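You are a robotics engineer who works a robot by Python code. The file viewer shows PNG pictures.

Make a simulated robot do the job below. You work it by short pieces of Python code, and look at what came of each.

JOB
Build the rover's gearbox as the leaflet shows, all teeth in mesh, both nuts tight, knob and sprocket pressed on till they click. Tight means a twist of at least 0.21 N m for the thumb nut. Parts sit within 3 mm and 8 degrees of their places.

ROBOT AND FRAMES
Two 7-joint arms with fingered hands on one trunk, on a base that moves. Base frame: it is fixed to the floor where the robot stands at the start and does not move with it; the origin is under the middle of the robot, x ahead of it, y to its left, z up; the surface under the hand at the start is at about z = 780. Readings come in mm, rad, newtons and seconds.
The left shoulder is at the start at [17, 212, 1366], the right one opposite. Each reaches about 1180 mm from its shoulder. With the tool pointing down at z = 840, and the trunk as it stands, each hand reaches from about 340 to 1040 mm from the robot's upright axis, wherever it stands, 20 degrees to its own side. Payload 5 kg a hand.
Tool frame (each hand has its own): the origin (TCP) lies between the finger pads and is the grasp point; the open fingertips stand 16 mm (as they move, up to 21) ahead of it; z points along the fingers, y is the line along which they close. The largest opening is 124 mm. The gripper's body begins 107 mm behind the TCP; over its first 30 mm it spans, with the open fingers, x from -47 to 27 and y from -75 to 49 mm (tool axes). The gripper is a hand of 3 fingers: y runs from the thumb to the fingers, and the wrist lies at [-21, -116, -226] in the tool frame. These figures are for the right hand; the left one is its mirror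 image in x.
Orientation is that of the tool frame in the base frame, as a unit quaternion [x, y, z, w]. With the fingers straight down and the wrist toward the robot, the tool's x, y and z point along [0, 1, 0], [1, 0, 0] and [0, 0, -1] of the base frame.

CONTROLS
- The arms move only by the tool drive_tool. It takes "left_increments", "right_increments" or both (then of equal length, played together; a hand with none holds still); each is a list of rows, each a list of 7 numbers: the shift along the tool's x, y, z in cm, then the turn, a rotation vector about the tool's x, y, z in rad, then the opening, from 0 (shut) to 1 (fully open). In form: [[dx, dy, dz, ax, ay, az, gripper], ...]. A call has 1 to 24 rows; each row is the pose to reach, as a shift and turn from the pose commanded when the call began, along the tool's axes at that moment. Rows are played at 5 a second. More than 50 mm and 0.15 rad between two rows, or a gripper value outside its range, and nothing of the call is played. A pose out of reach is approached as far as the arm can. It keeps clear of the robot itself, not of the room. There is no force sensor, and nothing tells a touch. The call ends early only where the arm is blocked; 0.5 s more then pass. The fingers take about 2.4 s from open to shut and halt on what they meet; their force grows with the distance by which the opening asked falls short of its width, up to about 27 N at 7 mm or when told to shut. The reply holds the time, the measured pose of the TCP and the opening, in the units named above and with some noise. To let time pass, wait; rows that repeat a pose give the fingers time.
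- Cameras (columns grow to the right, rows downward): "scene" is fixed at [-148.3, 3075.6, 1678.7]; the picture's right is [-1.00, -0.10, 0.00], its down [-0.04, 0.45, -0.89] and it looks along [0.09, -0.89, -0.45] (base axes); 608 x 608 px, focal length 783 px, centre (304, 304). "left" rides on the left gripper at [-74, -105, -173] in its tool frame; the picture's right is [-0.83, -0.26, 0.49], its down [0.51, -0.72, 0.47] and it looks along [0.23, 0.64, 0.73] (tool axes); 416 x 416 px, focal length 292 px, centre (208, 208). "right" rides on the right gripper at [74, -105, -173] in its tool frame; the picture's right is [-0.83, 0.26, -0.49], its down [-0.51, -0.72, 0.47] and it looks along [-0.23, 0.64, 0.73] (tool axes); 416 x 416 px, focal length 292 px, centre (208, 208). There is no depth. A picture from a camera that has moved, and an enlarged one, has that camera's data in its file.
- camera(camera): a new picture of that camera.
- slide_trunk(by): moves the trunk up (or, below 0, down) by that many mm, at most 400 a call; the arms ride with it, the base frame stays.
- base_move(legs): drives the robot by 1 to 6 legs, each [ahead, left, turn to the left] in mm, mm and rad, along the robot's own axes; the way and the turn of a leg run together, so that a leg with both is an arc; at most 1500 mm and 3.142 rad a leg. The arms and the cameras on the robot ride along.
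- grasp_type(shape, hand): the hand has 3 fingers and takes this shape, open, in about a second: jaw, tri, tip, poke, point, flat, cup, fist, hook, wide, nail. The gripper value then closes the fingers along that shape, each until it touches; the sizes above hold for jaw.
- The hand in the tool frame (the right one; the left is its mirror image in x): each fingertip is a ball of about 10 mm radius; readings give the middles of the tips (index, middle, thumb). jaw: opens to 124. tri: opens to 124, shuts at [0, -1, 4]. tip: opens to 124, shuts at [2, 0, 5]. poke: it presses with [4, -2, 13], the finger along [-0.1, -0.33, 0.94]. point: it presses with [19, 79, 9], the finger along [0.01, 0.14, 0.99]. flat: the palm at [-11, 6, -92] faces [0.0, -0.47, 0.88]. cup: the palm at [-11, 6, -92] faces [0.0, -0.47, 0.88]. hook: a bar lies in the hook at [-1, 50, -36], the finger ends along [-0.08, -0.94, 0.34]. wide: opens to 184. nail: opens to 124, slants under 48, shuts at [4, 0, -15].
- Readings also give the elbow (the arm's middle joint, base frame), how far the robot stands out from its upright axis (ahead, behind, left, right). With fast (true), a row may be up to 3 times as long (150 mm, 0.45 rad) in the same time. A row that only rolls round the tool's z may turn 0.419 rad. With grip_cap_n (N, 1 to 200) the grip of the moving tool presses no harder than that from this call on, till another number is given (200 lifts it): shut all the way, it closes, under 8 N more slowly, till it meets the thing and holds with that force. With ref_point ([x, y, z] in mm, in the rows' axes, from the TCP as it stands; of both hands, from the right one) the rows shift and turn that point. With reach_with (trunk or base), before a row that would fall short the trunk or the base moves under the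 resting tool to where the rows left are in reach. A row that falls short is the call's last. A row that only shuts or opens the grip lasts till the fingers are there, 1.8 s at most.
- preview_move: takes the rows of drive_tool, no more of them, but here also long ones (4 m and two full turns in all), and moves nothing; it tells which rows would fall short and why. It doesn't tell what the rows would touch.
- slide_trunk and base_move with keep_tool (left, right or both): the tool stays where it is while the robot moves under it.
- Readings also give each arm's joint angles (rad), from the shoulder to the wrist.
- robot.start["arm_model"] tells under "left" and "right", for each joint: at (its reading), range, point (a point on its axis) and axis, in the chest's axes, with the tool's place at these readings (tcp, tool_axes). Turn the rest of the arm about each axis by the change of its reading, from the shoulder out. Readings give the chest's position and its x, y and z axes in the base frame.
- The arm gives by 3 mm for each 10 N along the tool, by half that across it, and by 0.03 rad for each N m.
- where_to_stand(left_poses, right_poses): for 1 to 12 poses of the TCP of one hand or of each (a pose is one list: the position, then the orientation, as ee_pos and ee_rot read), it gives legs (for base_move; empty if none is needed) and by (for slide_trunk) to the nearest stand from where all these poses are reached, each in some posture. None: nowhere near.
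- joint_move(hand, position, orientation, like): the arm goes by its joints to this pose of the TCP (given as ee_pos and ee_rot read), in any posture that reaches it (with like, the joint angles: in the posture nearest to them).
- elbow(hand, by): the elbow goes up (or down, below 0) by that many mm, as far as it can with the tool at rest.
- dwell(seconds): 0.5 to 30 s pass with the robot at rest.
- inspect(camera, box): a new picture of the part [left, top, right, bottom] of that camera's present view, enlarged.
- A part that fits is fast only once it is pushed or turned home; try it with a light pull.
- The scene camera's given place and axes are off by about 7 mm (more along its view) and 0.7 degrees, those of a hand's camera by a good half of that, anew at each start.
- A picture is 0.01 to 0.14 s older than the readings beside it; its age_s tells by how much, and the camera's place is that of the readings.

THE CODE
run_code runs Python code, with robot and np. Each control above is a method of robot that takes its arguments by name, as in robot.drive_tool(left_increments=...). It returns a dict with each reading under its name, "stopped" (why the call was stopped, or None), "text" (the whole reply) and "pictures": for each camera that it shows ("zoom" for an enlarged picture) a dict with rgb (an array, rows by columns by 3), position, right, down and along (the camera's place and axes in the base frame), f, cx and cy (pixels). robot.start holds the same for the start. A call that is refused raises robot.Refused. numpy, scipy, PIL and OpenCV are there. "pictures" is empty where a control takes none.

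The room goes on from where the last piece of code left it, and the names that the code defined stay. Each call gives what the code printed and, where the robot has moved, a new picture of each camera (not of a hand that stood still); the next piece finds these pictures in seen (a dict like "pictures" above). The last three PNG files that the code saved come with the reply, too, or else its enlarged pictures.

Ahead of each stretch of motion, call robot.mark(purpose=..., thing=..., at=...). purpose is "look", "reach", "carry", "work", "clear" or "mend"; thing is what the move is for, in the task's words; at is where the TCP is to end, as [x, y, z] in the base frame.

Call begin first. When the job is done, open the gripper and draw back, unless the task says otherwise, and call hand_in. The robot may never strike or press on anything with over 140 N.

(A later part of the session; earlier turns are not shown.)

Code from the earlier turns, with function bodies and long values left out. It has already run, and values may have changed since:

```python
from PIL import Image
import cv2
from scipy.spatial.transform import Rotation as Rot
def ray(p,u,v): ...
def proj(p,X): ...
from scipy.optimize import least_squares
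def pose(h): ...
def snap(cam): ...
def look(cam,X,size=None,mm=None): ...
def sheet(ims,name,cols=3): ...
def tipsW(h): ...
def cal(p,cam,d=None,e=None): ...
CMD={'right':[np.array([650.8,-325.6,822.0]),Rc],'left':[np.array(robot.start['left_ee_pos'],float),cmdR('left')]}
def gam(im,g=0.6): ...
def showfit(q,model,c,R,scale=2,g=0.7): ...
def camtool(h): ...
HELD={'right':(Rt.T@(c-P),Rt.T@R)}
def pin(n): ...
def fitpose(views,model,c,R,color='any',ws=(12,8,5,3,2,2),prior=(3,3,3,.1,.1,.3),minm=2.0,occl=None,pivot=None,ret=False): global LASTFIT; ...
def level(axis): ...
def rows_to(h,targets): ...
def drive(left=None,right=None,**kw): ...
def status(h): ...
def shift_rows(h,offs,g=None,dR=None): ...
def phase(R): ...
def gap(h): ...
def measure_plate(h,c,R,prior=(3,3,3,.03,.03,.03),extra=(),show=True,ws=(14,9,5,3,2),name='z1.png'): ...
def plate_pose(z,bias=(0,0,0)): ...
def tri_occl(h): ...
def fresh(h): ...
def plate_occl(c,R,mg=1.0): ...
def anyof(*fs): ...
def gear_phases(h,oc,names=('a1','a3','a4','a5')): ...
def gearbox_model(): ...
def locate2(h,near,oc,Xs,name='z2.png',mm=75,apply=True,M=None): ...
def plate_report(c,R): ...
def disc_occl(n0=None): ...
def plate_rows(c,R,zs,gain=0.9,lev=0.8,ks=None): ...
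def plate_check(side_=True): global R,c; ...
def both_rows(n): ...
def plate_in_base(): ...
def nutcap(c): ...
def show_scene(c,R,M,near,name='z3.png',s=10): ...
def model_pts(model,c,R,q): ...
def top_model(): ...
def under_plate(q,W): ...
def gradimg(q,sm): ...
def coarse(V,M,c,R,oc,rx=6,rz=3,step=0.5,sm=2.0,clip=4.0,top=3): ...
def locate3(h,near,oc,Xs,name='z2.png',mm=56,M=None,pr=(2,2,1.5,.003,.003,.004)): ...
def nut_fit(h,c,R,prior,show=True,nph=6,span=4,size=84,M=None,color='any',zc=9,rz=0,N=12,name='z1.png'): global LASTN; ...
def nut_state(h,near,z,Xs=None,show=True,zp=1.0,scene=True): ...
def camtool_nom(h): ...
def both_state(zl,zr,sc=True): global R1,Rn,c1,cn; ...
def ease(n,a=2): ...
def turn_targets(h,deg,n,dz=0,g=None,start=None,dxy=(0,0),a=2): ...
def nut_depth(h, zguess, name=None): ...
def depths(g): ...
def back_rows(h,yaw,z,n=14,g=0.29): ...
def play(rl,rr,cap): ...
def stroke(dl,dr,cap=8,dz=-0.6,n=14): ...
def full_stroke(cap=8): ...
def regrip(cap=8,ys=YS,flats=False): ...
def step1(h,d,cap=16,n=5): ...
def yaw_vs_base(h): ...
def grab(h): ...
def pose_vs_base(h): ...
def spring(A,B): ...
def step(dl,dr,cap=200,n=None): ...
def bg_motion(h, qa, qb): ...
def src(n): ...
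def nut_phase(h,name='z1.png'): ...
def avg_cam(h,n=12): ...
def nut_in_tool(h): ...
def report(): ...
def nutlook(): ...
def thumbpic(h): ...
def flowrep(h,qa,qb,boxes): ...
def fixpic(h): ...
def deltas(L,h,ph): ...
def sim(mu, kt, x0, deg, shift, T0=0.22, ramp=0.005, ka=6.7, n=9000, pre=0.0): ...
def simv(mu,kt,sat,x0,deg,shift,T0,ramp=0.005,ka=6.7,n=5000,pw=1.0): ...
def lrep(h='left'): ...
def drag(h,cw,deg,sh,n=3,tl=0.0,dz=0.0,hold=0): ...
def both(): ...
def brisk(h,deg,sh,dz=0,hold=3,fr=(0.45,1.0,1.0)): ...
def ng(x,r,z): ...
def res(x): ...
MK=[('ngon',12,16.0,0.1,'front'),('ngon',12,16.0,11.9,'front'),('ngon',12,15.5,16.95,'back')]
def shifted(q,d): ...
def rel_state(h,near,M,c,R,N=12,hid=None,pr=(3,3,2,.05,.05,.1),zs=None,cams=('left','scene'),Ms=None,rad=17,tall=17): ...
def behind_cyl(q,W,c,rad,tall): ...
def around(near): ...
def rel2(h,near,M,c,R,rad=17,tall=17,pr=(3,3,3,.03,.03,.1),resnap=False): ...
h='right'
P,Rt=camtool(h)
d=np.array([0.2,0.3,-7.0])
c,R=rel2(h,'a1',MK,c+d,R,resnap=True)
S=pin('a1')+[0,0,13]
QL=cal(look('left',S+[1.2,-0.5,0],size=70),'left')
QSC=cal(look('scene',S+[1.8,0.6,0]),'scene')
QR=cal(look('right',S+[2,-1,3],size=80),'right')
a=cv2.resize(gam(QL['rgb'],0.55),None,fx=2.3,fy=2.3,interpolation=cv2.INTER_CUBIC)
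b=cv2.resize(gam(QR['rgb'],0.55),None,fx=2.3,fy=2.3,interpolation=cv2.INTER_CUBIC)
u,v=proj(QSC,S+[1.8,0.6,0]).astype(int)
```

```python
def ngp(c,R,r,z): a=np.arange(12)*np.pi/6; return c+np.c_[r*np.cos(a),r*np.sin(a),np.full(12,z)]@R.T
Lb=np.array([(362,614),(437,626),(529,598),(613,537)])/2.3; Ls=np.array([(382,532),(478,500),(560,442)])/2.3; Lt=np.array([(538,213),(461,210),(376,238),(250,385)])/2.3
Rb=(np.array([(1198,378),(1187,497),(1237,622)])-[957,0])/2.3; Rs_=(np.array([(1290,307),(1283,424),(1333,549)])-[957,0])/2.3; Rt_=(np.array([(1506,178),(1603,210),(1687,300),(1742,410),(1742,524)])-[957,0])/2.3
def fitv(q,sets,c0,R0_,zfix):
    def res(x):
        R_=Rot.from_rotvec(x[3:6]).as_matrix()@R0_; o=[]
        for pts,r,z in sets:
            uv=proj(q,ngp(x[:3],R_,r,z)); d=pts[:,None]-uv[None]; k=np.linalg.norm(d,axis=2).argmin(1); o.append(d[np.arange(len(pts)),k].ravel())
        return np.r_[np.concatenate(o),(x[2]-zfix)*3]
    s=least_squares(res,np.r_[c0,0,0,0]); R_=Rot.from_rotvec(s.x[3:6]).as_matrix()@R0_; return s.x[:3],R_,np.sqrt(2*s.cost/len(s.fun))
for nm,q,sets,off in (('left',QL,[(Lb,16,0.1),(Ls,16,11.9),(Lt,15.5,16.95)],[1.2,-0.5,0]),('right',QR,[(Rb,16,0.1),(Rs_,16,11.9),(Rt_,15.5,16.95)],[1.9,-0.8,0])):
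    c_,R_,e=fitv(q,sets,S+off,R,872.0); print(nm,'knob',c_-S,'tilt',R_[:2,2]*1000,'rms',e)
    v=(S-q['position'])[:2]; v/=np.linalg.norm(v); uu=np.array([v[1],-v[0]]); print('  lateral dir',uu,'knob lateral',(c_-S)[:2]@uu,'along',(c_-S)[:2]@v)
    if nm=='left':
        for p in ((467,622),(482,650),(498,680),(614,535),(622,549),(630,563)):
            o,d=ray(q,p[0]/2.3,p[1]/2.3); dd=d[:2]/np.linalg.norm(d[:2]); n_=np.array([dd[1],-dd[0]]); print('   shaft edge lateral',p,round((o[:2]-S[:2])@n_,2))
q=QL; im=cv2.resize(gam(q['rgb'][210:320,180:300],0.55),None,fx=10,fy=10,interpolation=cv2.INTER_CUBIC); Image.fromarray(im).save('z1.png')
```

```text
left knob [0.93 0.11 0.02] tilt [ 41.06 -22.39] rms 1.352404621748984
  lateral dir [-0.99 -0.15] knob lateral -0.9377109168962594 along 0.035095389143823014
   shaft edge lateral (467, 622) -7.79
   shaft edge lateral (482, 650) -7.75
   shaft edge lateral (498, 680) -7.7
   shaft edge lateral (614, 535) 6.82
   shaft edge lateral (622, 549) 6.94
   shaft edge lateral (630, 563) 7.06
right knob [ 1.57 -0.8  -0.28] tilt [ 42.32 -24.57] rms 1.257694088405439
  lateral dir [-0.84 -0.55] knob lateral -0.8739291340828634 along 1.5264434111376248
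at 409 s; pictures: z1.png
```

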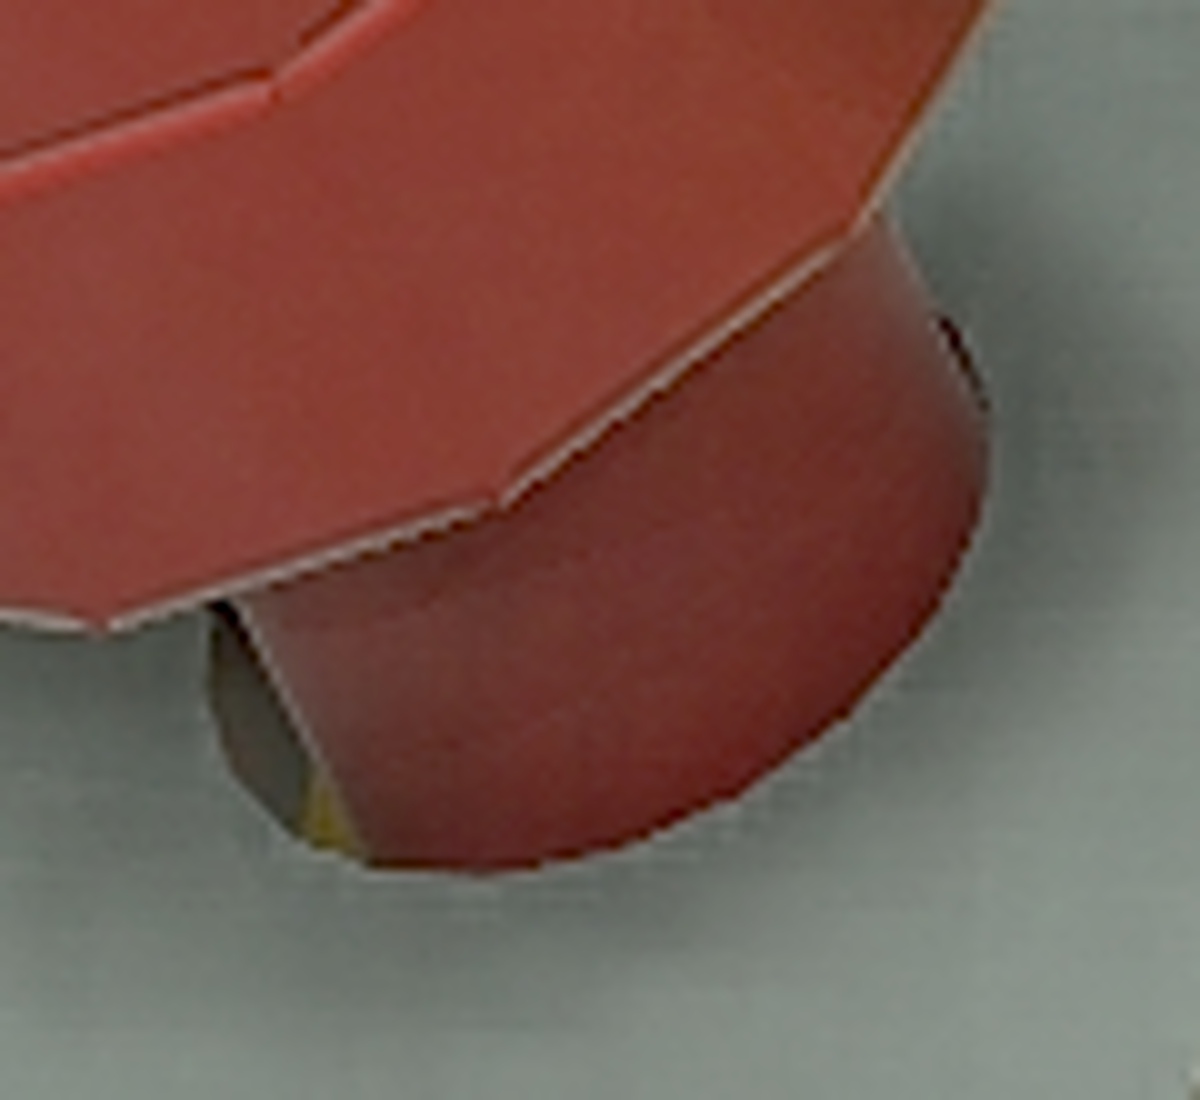

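```python
offs=[[0,0,3.5],[-0.45,0.1,3.7],[-0.9,0.15,3.5],[-1.2,0.2,3.0],[-1.2,0.2,1.5],[-1.15,0.2,-0.5]]
robot.mark(purpose='work',thing='red knob',at=[float(a) for a in CMD[h][0]+offs[-1]])
drive(right=shift_rows(h,offs),grip_cap_n=18); status(h)
c,R=rel2(h,'a1',MK,c+[-0.2,0,-2],np.array(Rot.from_euler('z',phase(R),degrees=True).as_matrix()),resnap=True)
```

```text
right t 410.2 P [680.7 -28.6 886.3] err [1.01 0.26 3.8 ] yaw -22.17 z-axis [ 36.1 -21.5] open 22.3 tips [[11.8, 18.7, 5.1], [-12.1, 19.2, 5.1], [-0.4, -23.1, 3.4]] elbow-wall 434
right sees shaft at [ 4.05 -1.63  0.  ] 39 39
left sees shaft at [ 1.21 -0.47 -0.  ] 32 37
scene sees shaft at [ 0.93  3.44 -0.  ] 22 22
hand camera alone [-1.24  2.07 -2.36] [-1.88  0.55] 20 25
all cameras [-0.95  2.43  1.12] tilt [ 37.38 -45.82] 164 216
at 410 s; pictures: scene, z1.png
```

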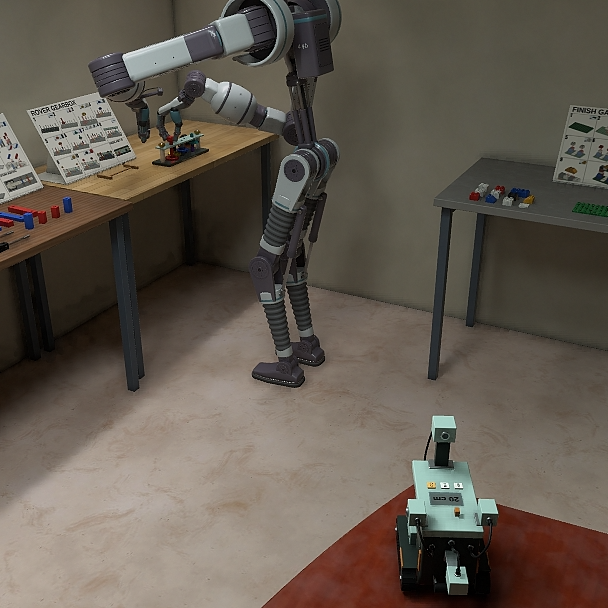

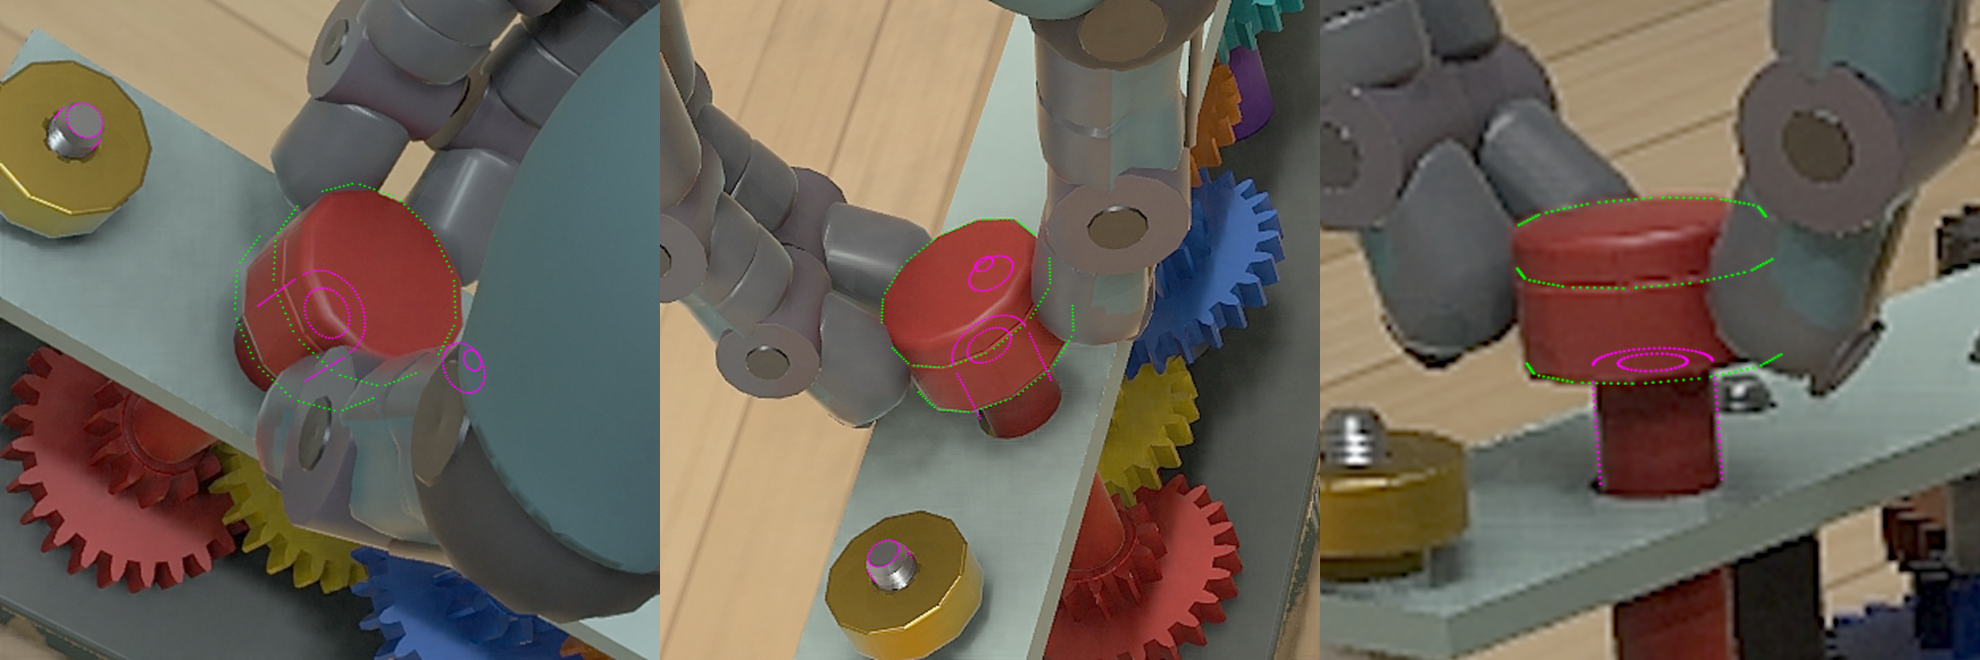

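```python
def closeups(near,off=(1.2,-0.5,0)):
    global QL,QSC,QR
    S=pin(near)+[0,0,13]
    for cam in ('left','right','scene'): snap(cam)
    QL=cal(look('left',S+off,size=70),'left'); QSC=cal(look('scene',S+[1.8,0.6,0]),'scene'); QR=cal(look('right',S+[2,-1,3],size=80),'right')
    a=cv2.resize(gam(QL['rgb'],0.55),None,fx=2.3,fy=2.3,interpolation=cv2.INTER_CUBIC); b=cv2.resize(gam(QR['rgb'],0.55),None,fx=2.3,fy=2.3,interpolation=cv2.INTER_CUBIC)
    sheet([a,b],'z1.png',2); u,v=proj(QSC,S+[1.8,0.6,0]).astype(int)
    Image.fromarray(cv2.resize(gam(QSC['rgb'][v-40:v+40,u-50:u+50],0.55),None,fx=14,fy=14,interpolation=cv2.INTER_CUBIC)).save('z2.png')
closeups('a1')
```

```text
at 410 s; pictures: z1.png, z2.png
```

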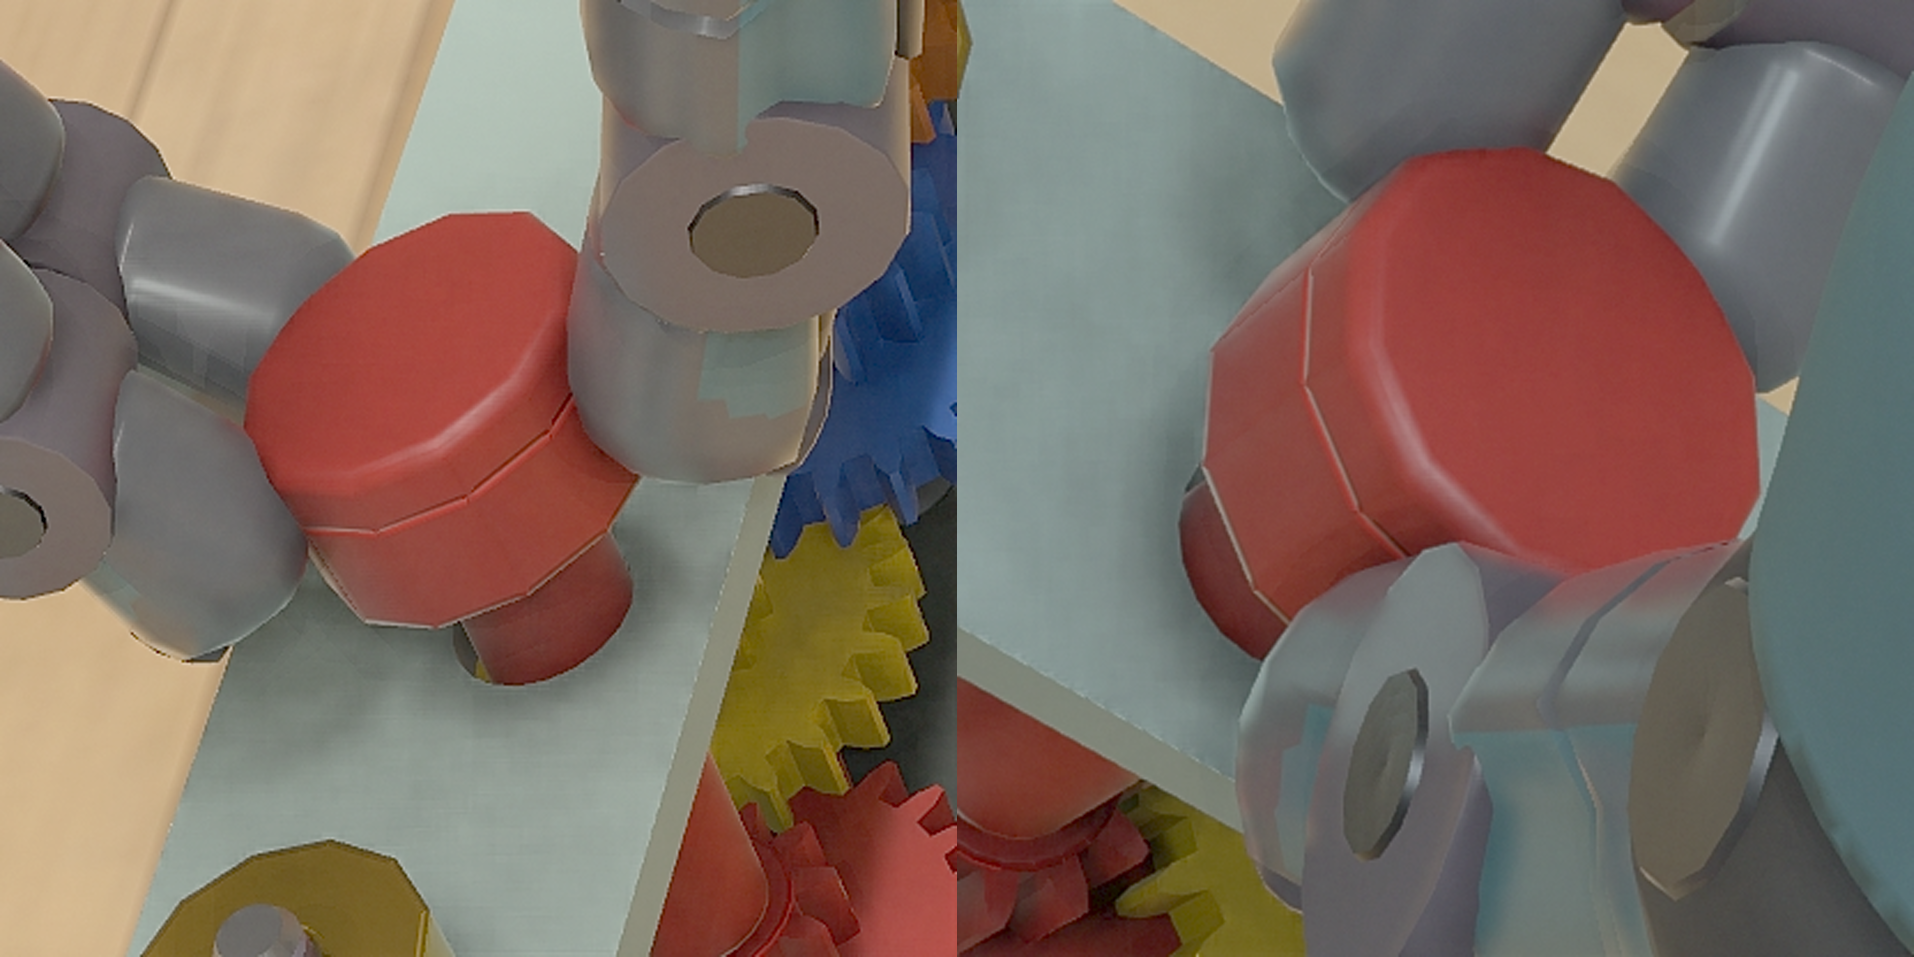

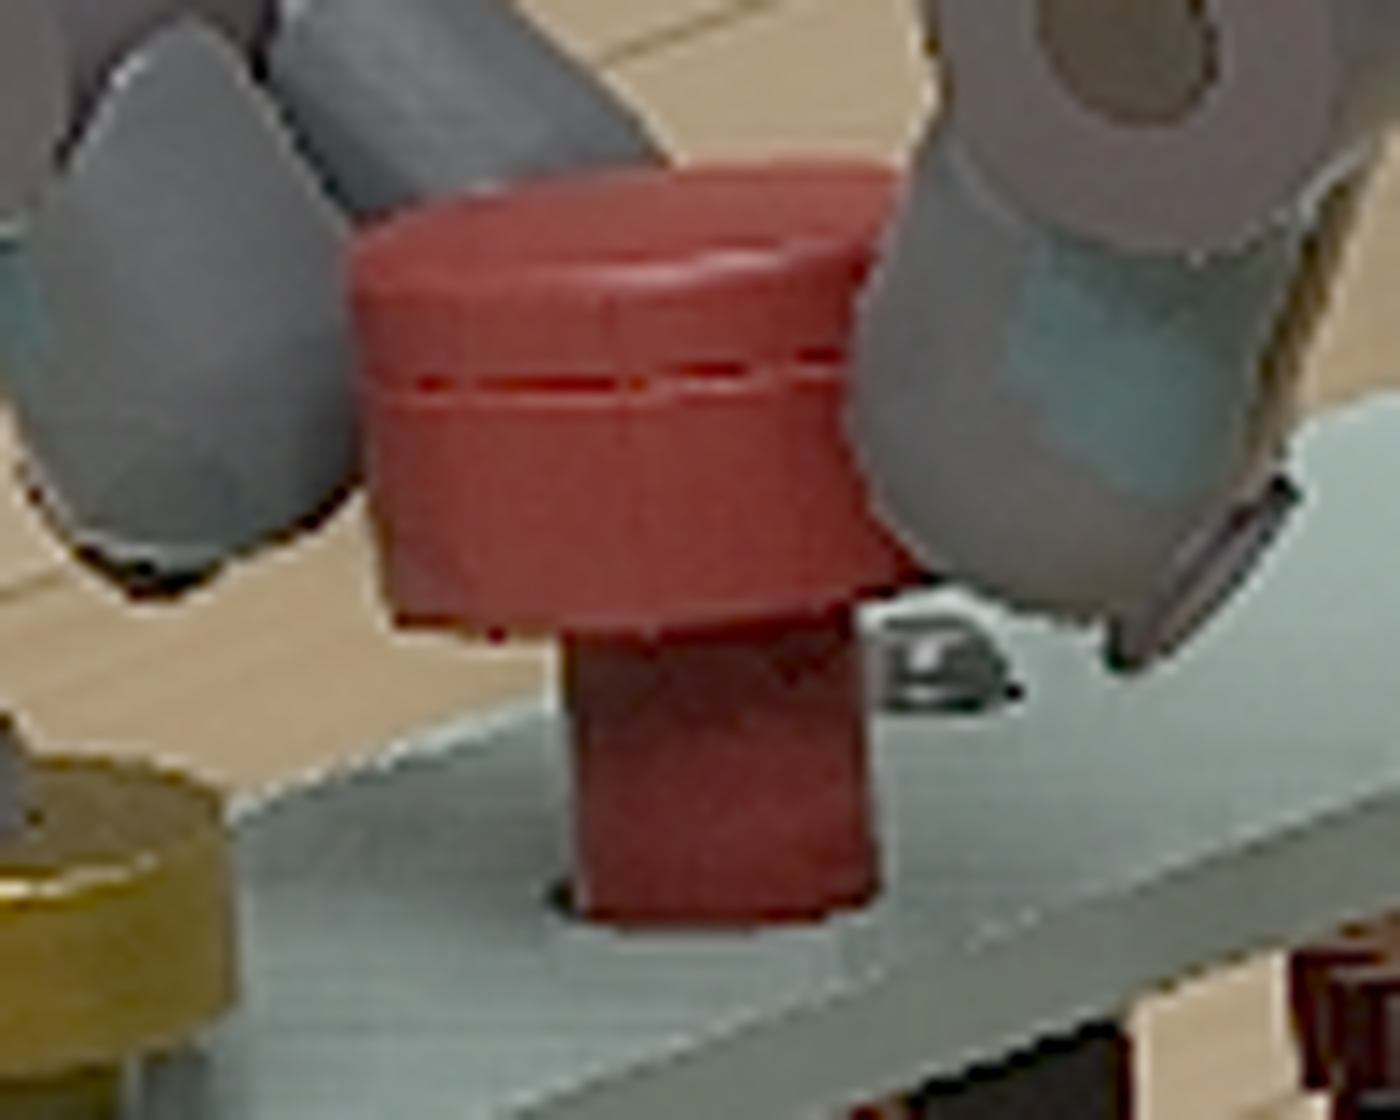

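```python
Lb=np.array([(365,622),(438,627),(526,593),(608,529)])/2.3; Ls=np.array([(378,532),(468,498),(551,433)])/2.3; Lt=np.array([(528,212),(450,214),(367,246)])/2.3
Rb=(np.array([(1213,350),(1202,466),(1252,590)])-[957,0])/2.3; Rs_=(np.array([(1309,266),(1305,385),(1357,510)])-[957,0])/2.3; Rt_=(np.array([(1523,148),(1616,182),(1756,385),(1759,497)])-[957,0])/2.3
R00=Rot.from_euler('z',4,degrees=True).as_matrix()
for nm,q,sets,off in (('left',QL,[(Lb,16,0.1),(Ls,16,11.9),(Lt,15.5,16.95)],[1.2,-0.5,0]),('right',QR,[(Rb,16,0.1),(Rs_,16,11.9),(Rt_,15.5,16.95)],[3,-1.8,0])):
    c_,R_,e=fitv(q,sets,S+off,R00,871.7); print(nm,'knob',c_-S,'tilt',R_[:2,2]*1000,'rms',e)
    v=(S-q['position'])[:2]; v/=np.linalg.norm(v); uu=np.array([v[1],-v[0]]); print('  lateral dir',uu,'knob lateral',(c_-S)[:2]@uu,'along',(c_-S)[:2]@v)
    if nm=='left':
        RL_=R_
        for p in ((461,623),(476,652),(491,683),(612,532),(620,548),(629,566)):
            o,d=ray(q,p[0]/2.3,p[1]/2.3); dd=d[:2]/np.linalg.norm(d[:2]); n_=np.array([dd[1],-dd[0]]); print('   shaft edge lateral',p,round((o[:2]-S[:2])@n_,2))
```

```text
left knob [ 0.38  0.02 -0.28] tilt [ 78.87 -49.79] rms 0.4884267884511019
  lateral dir [-0.99 -0.15] knob lateral -0.37380661168734985 along 0.041369710639762025
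   shaft edge lateral (461, 623) -7.6
   shaft edge lateral (476, 652) -7.59
   shaft edge lateral (491, 683) -7.66
   shaft edge lateral (612, 532) 7.47
   shaft edge lateral (620, 548) 7.51
   shaft edge lateral (629, 566) 7.57
right knob [ 2.72 -1.43 -0.17] tilt [ 80.38 -57.11] rms 1.119297994739715
  lateral dir [-0.84 -0.54] knob lateral -1.498658057758615 along 2.678194149866616
at 410 s; pictures: none, as the robot has not moved
```

```python
P,Rc=CMD[h]; Pm,Rm=pose(h); pv=P+Rc@np.array([0.5,-0.3,15.0])
rv=Rot.from_matrix(level([0.080,-0.053,1.0])).as_rotvec()*1.1; T=[]
for f,dxy,dz in ((0,(0,0.1),1.6),(0.35,(-0.1,0.3),1.6),(0.7,(-0.1,0.5),1.4),(1.0,(0,0.6),1.0),(1.0,(0.2,0.5),-0.5),(1.0,(0.3,0.4),-2.5)):
    D=Rot.from_rotvec(rv*f).as_matrix(); T.append((pv+D@(P-pv)+[dxy[0],dxy[1],dz],D@Rc,0.0))
robot.mark(purpose='work',thing='red knob',at=[float(a) for a in T[-1][0]])
drive(right=rows_to(h,T),grip_cap_n=22); status(h); closeups('a1')
```

```text
right t 411.7 P [679.4 -27.7 880.5] err [ 0.72 -0.11  0.6 ] yaw -21.54 z-axis [122.4 -80.9] open 21.7 tips [[13.7, 18.3, 4.8], [-12.6, 18.2, 4.8], [-0.4, -23.1, 3.4]] elbow-wall 427
at 412 s; pictures: scene, right, z1.png, z2.png
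```

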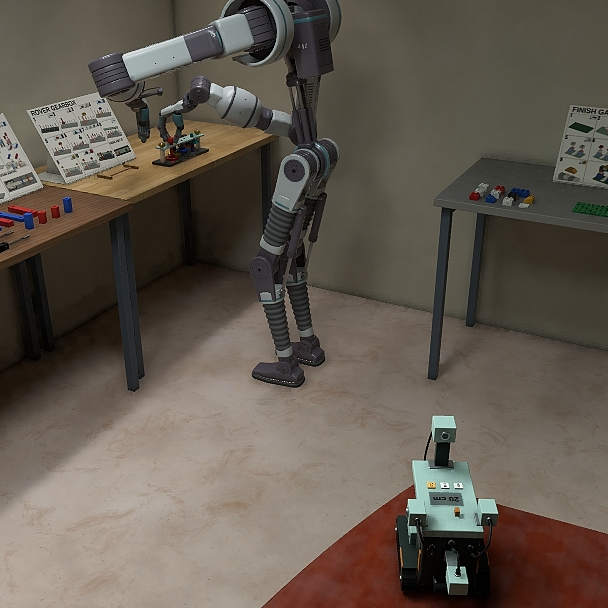

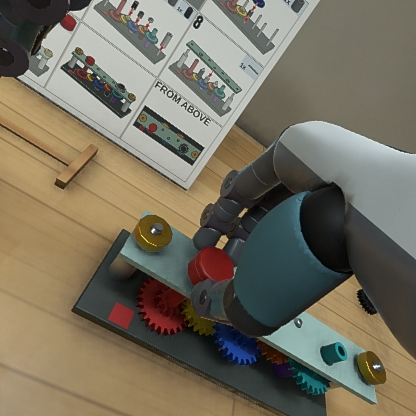

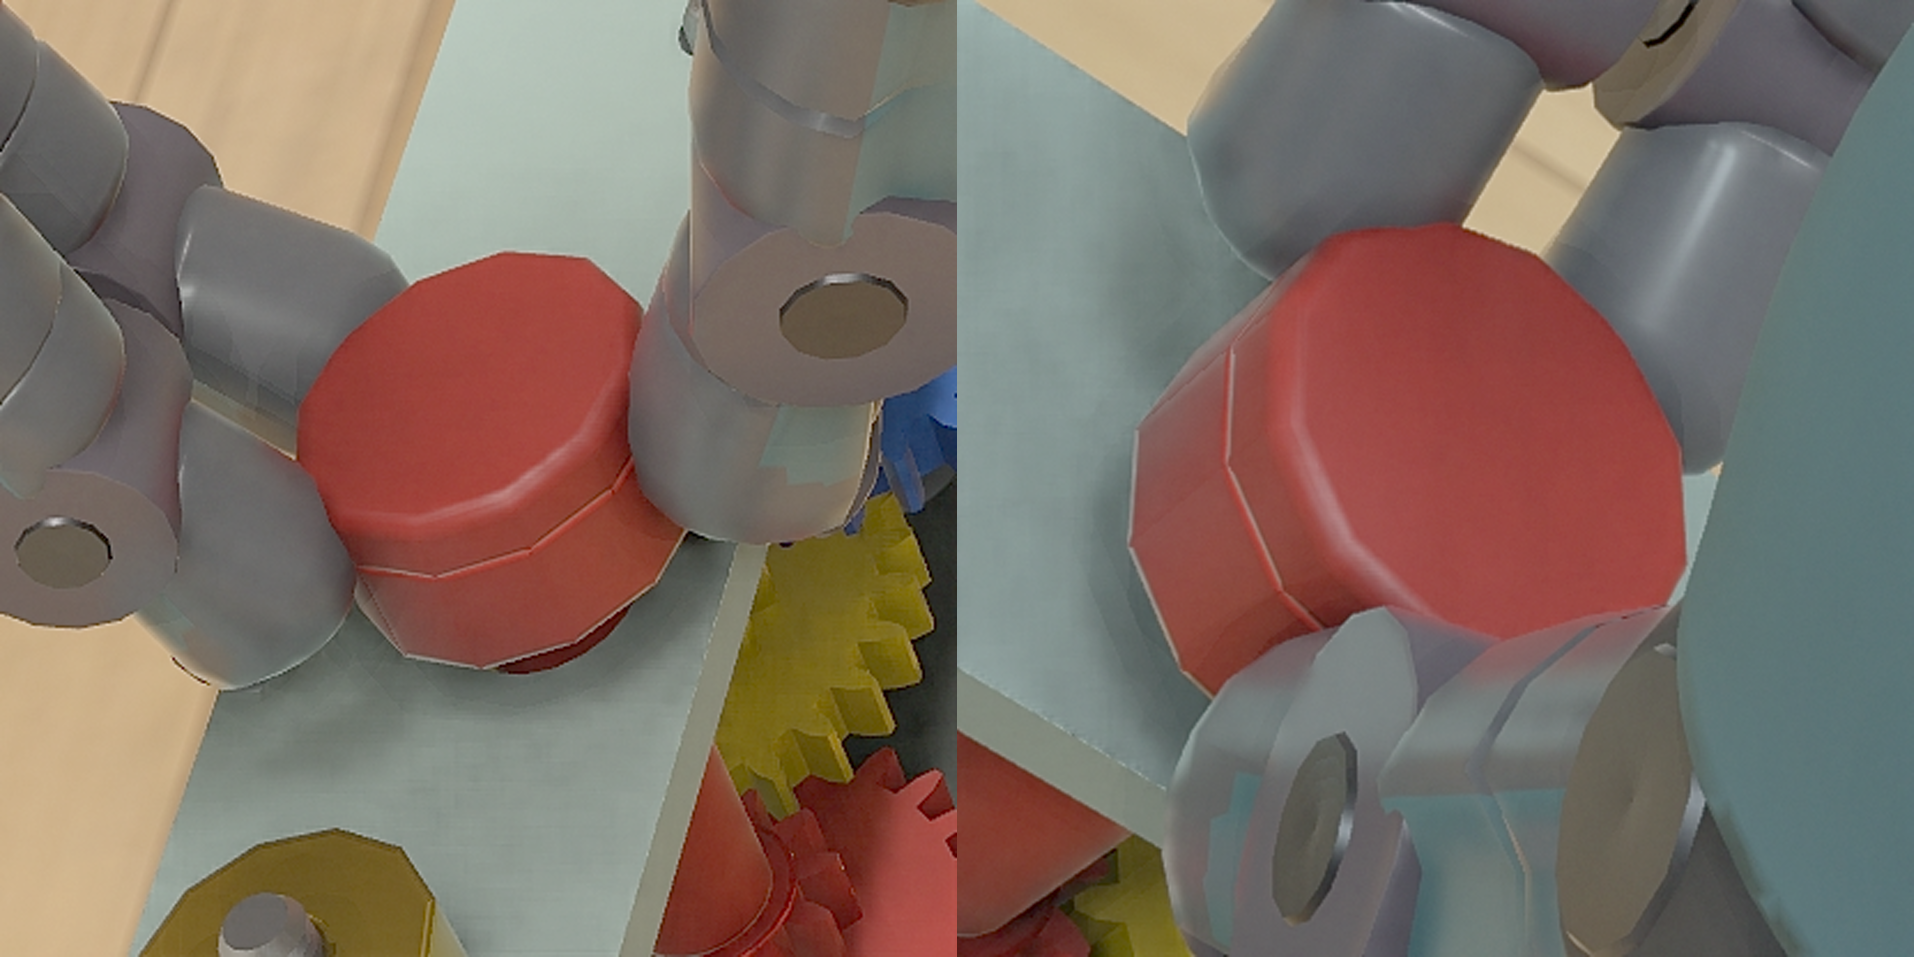

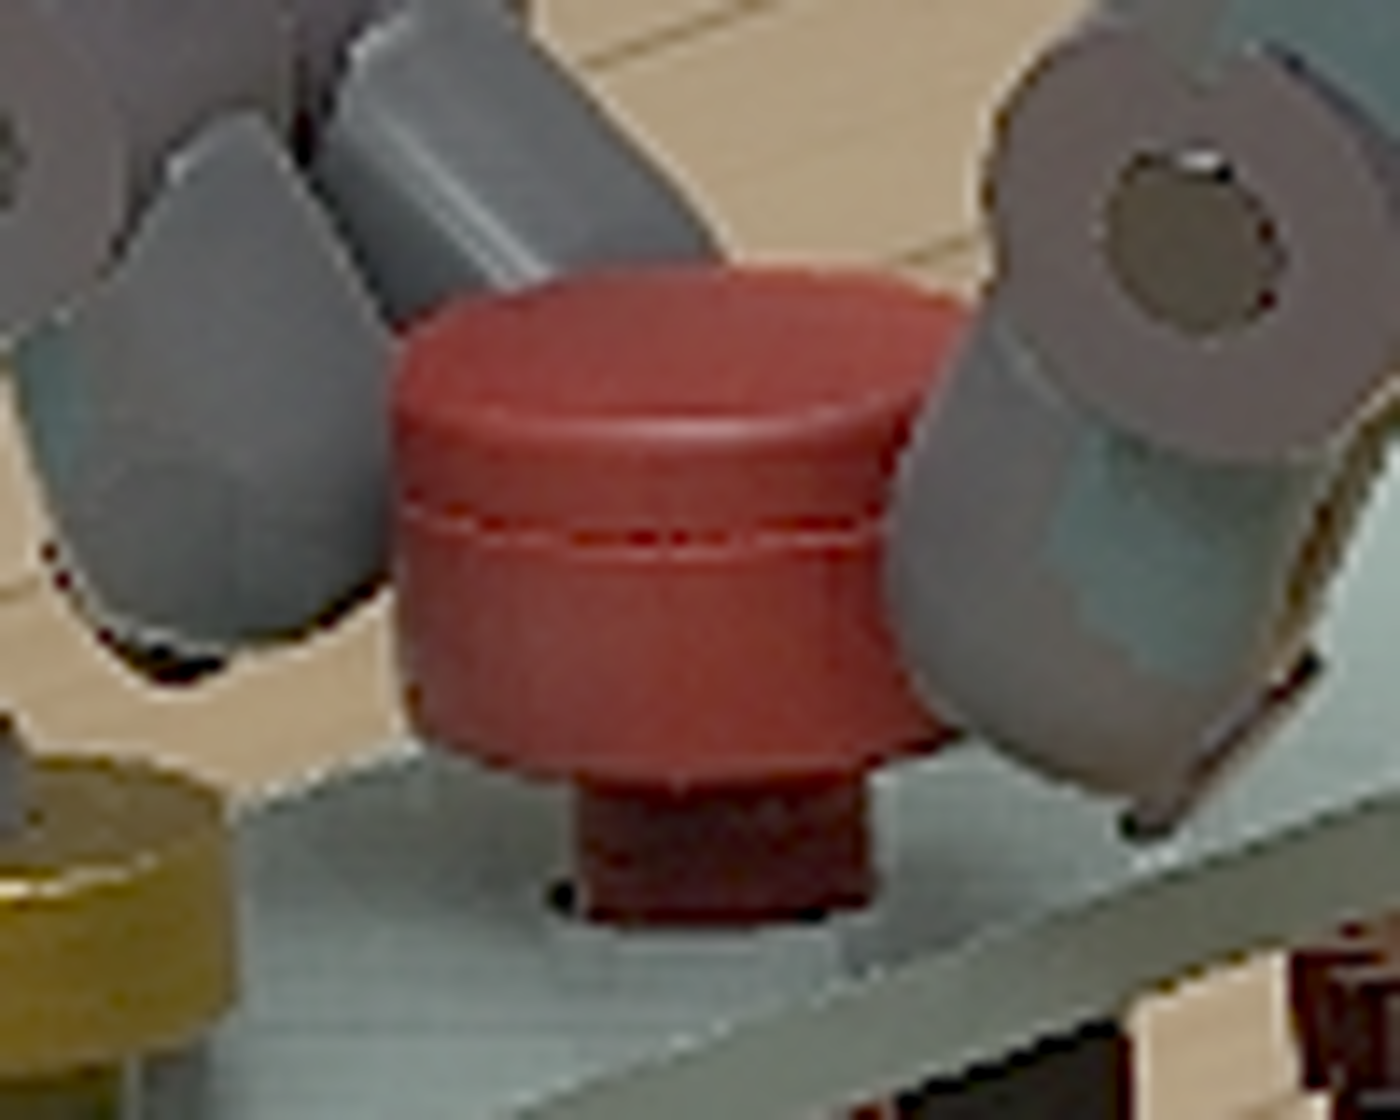

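```python
def kdepth(M,near,c0,N=12,rad=17):
    # height of the part's underside from the scene camera (its axis is the shaft's)
    S=pin(near)+[0,0,13]; snap('scene'); q=shifted(cal(look('scene',S),'scene'),np.array(SOFF[near])); o1=tri_occl('right'); best=None
    for d,s in coarse([q],M,np.r_[S[:2],c0[2]],R00,o1,0.01,6,1.0,sm=0.8,top=2):
        r=fitpose([q],M,np.r_[S[:2],c0[2]]+d,R00,ws=(2,1.5,1.5),prior=(.4,.05,3,.01,.01,.1),occl=o1)
        if best is None or r[2]>best[2]: best=r
    c_,R_,n,m=best; print('depth on shaft %.2f'%(S[2]-c_[2]),'off',(c_-S)[:2],'tilt',R_[:2,2]*1000,n,m)
    im=showfit(q,M,c_,R_,12,.55); u,v=(proj(q,S-[0,0,3])*12).astype(int); Image.fromarray(im[v-420:v+420,u-600:u+600]).save('z3.png'); return c_
SOFF={'a1':[1.85,0.58,0]}
c=kdepth(MK,'a1',S-[0,0,6])
d=np.array([0.5,0,-11.5])
robot.mark(purpose='work',thing='red knob',at=[float(a) for a in CMD[h][0]+d])
drive(right=shift_rows(h,[d*f for f in (0.15,0.35,0.55,0.75,0.9,1.0)]),grip_cap_n=200); status(h)
c=kdepth(MK,'a1',S-[0,0,10]); closeups('a1')
```

```text
depth on shaft 6.29 off [-0.18 -0.01] tilt [-2.11  5.31] 82 87
right t 412.9 P [680.1 -27.  873.9] err [0.92 0.59 5.5 ] yaw -21.69 z-axis [126.1 -83.2] open 21.0 tips [[12.8, 17.2, 4.0], [-13.0, 17.6, 4.1], [0.0, -22.8, 3.2]] elbow-wall 424
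depth on shaft 11.44 off [-0.08 -0.01] tilt [-1.37  4.55] 76 79
at 413 s; pictures: scene, right, z3.png, z1.png, z2.png
```

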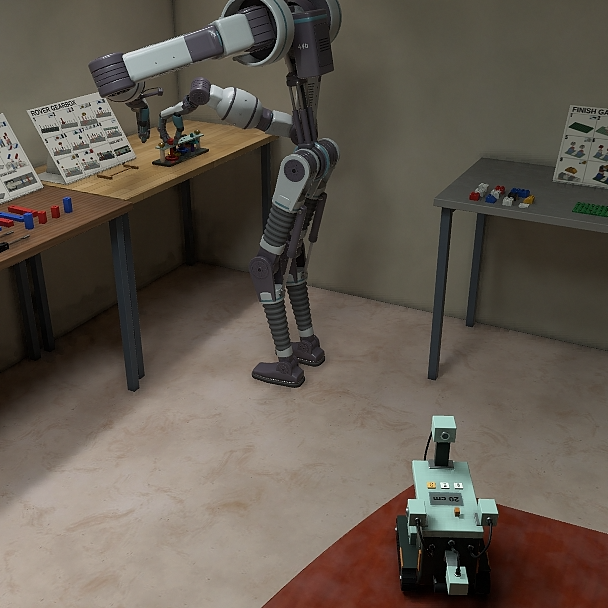

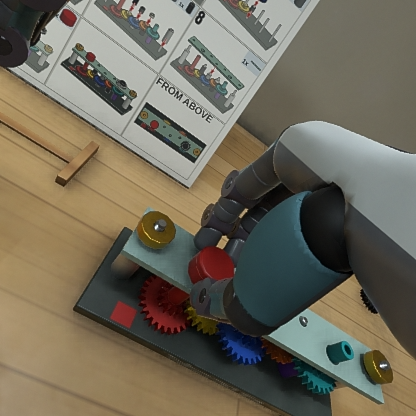

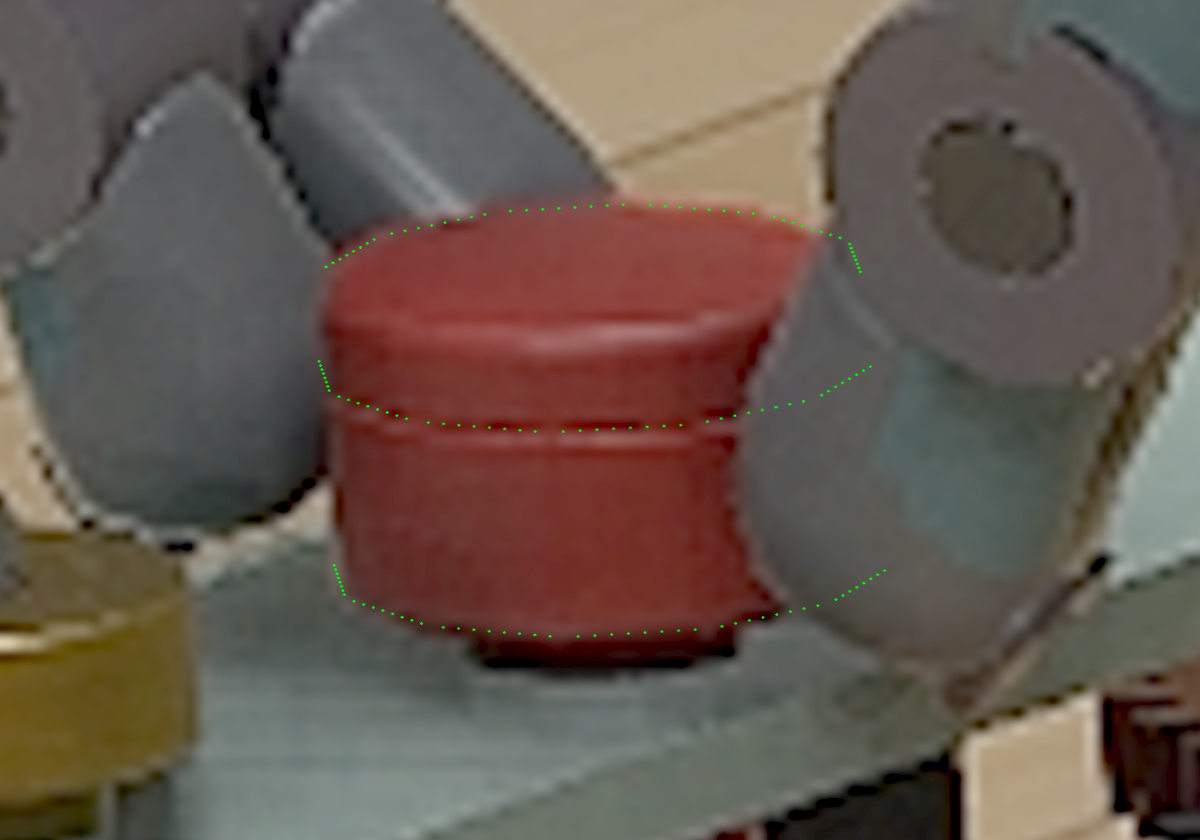

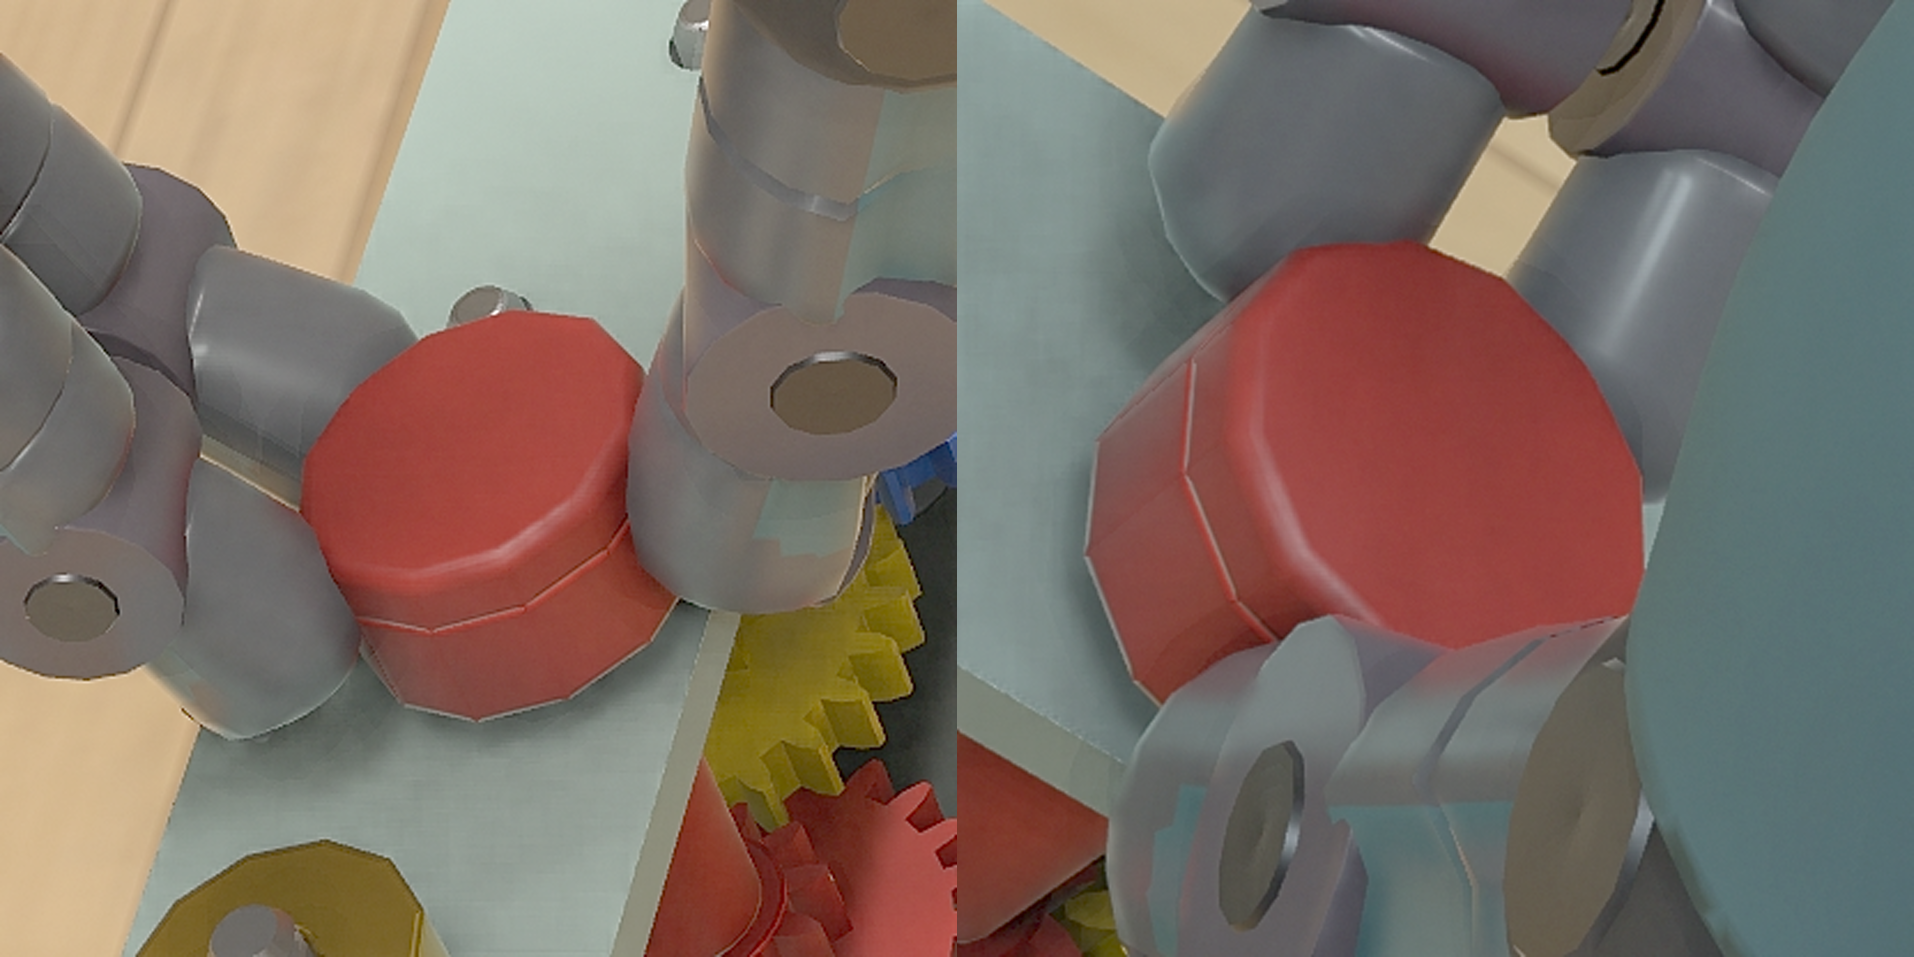

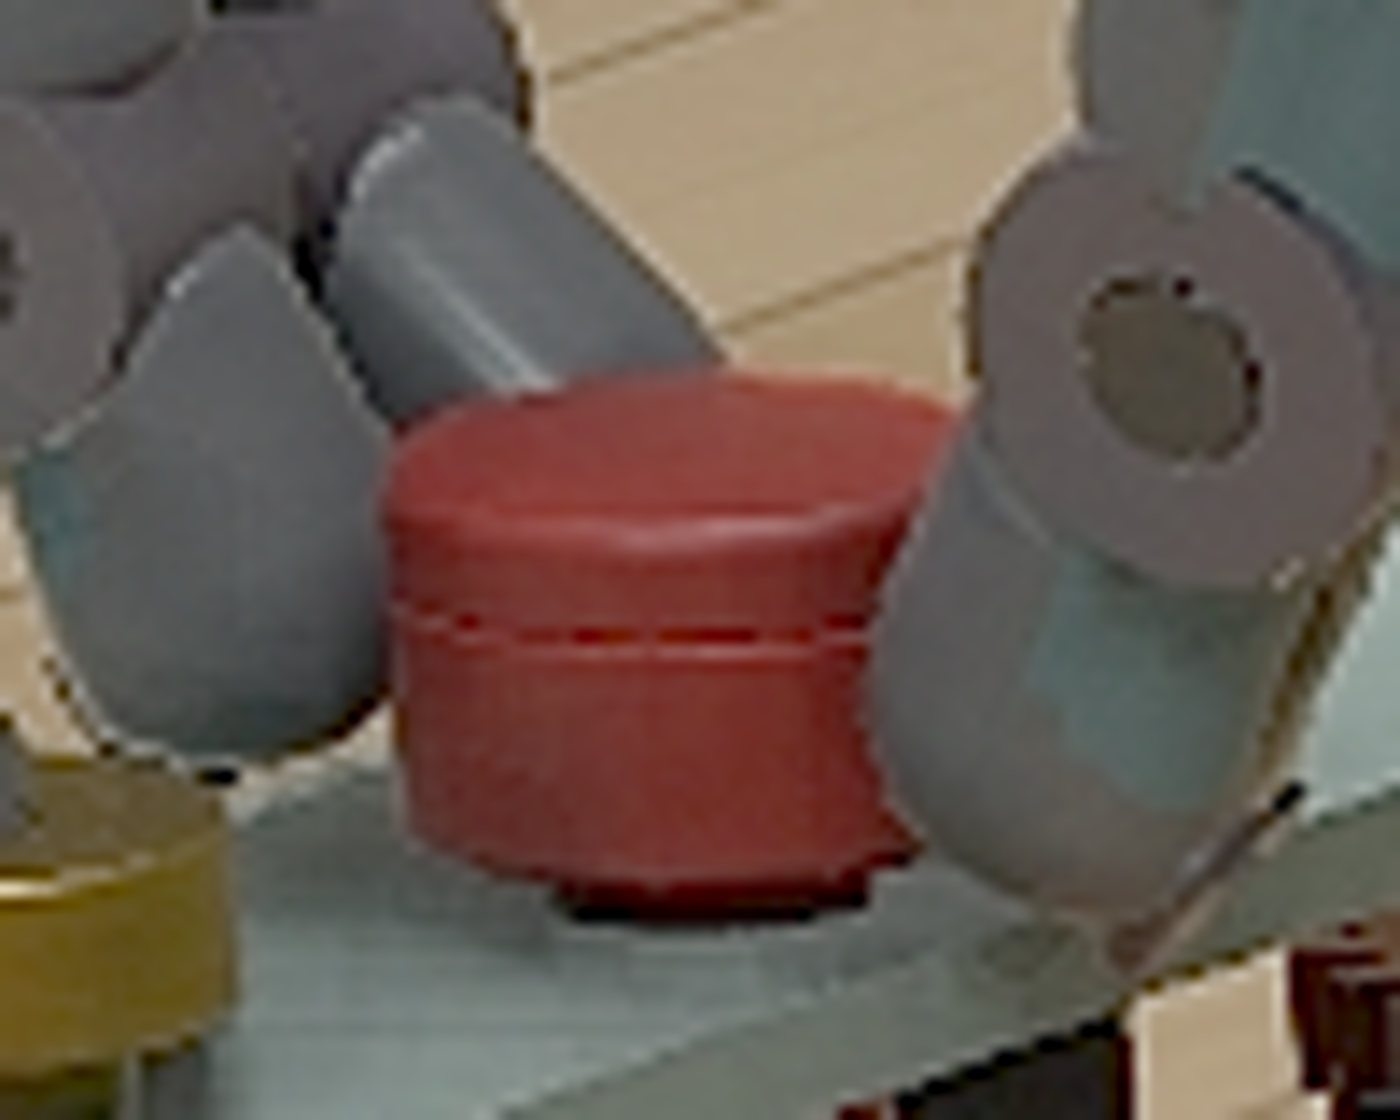

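```python
d=np.array([0.4,0.1,-4.5])
robot.mark(purpose='work',thing='red knob',at=[float(a) for a in CMD[h][0]+d])
drive(right=shift_rows(h,[d*f for f in (0.4,0.8,1.0)]),grip_cap_n=200); status(h)
c=kdepth(MK,'a1',S-[0,0,11.5]); print(tipsW(h)[:,2]-856)
```

```text
right t 413.8 P [680.2 -26.8 873.1] err [0.62 0.69 9.2 ] yaw -21.69 z-axis [126.1 -83.2] open 21.1 tips [[12.8, 17.2, 4.0], [-13.0, 17.6, 4.1], [0.0, -22.8, 3.2]] elbow-wall 427
depth on shaft 11.43 off [ 0.05 -0.01] tilt [-0.45  4.6 ] 77 79
[15.3  16.05 10.56]
at 414 s; pictures: scene, z3.png
```

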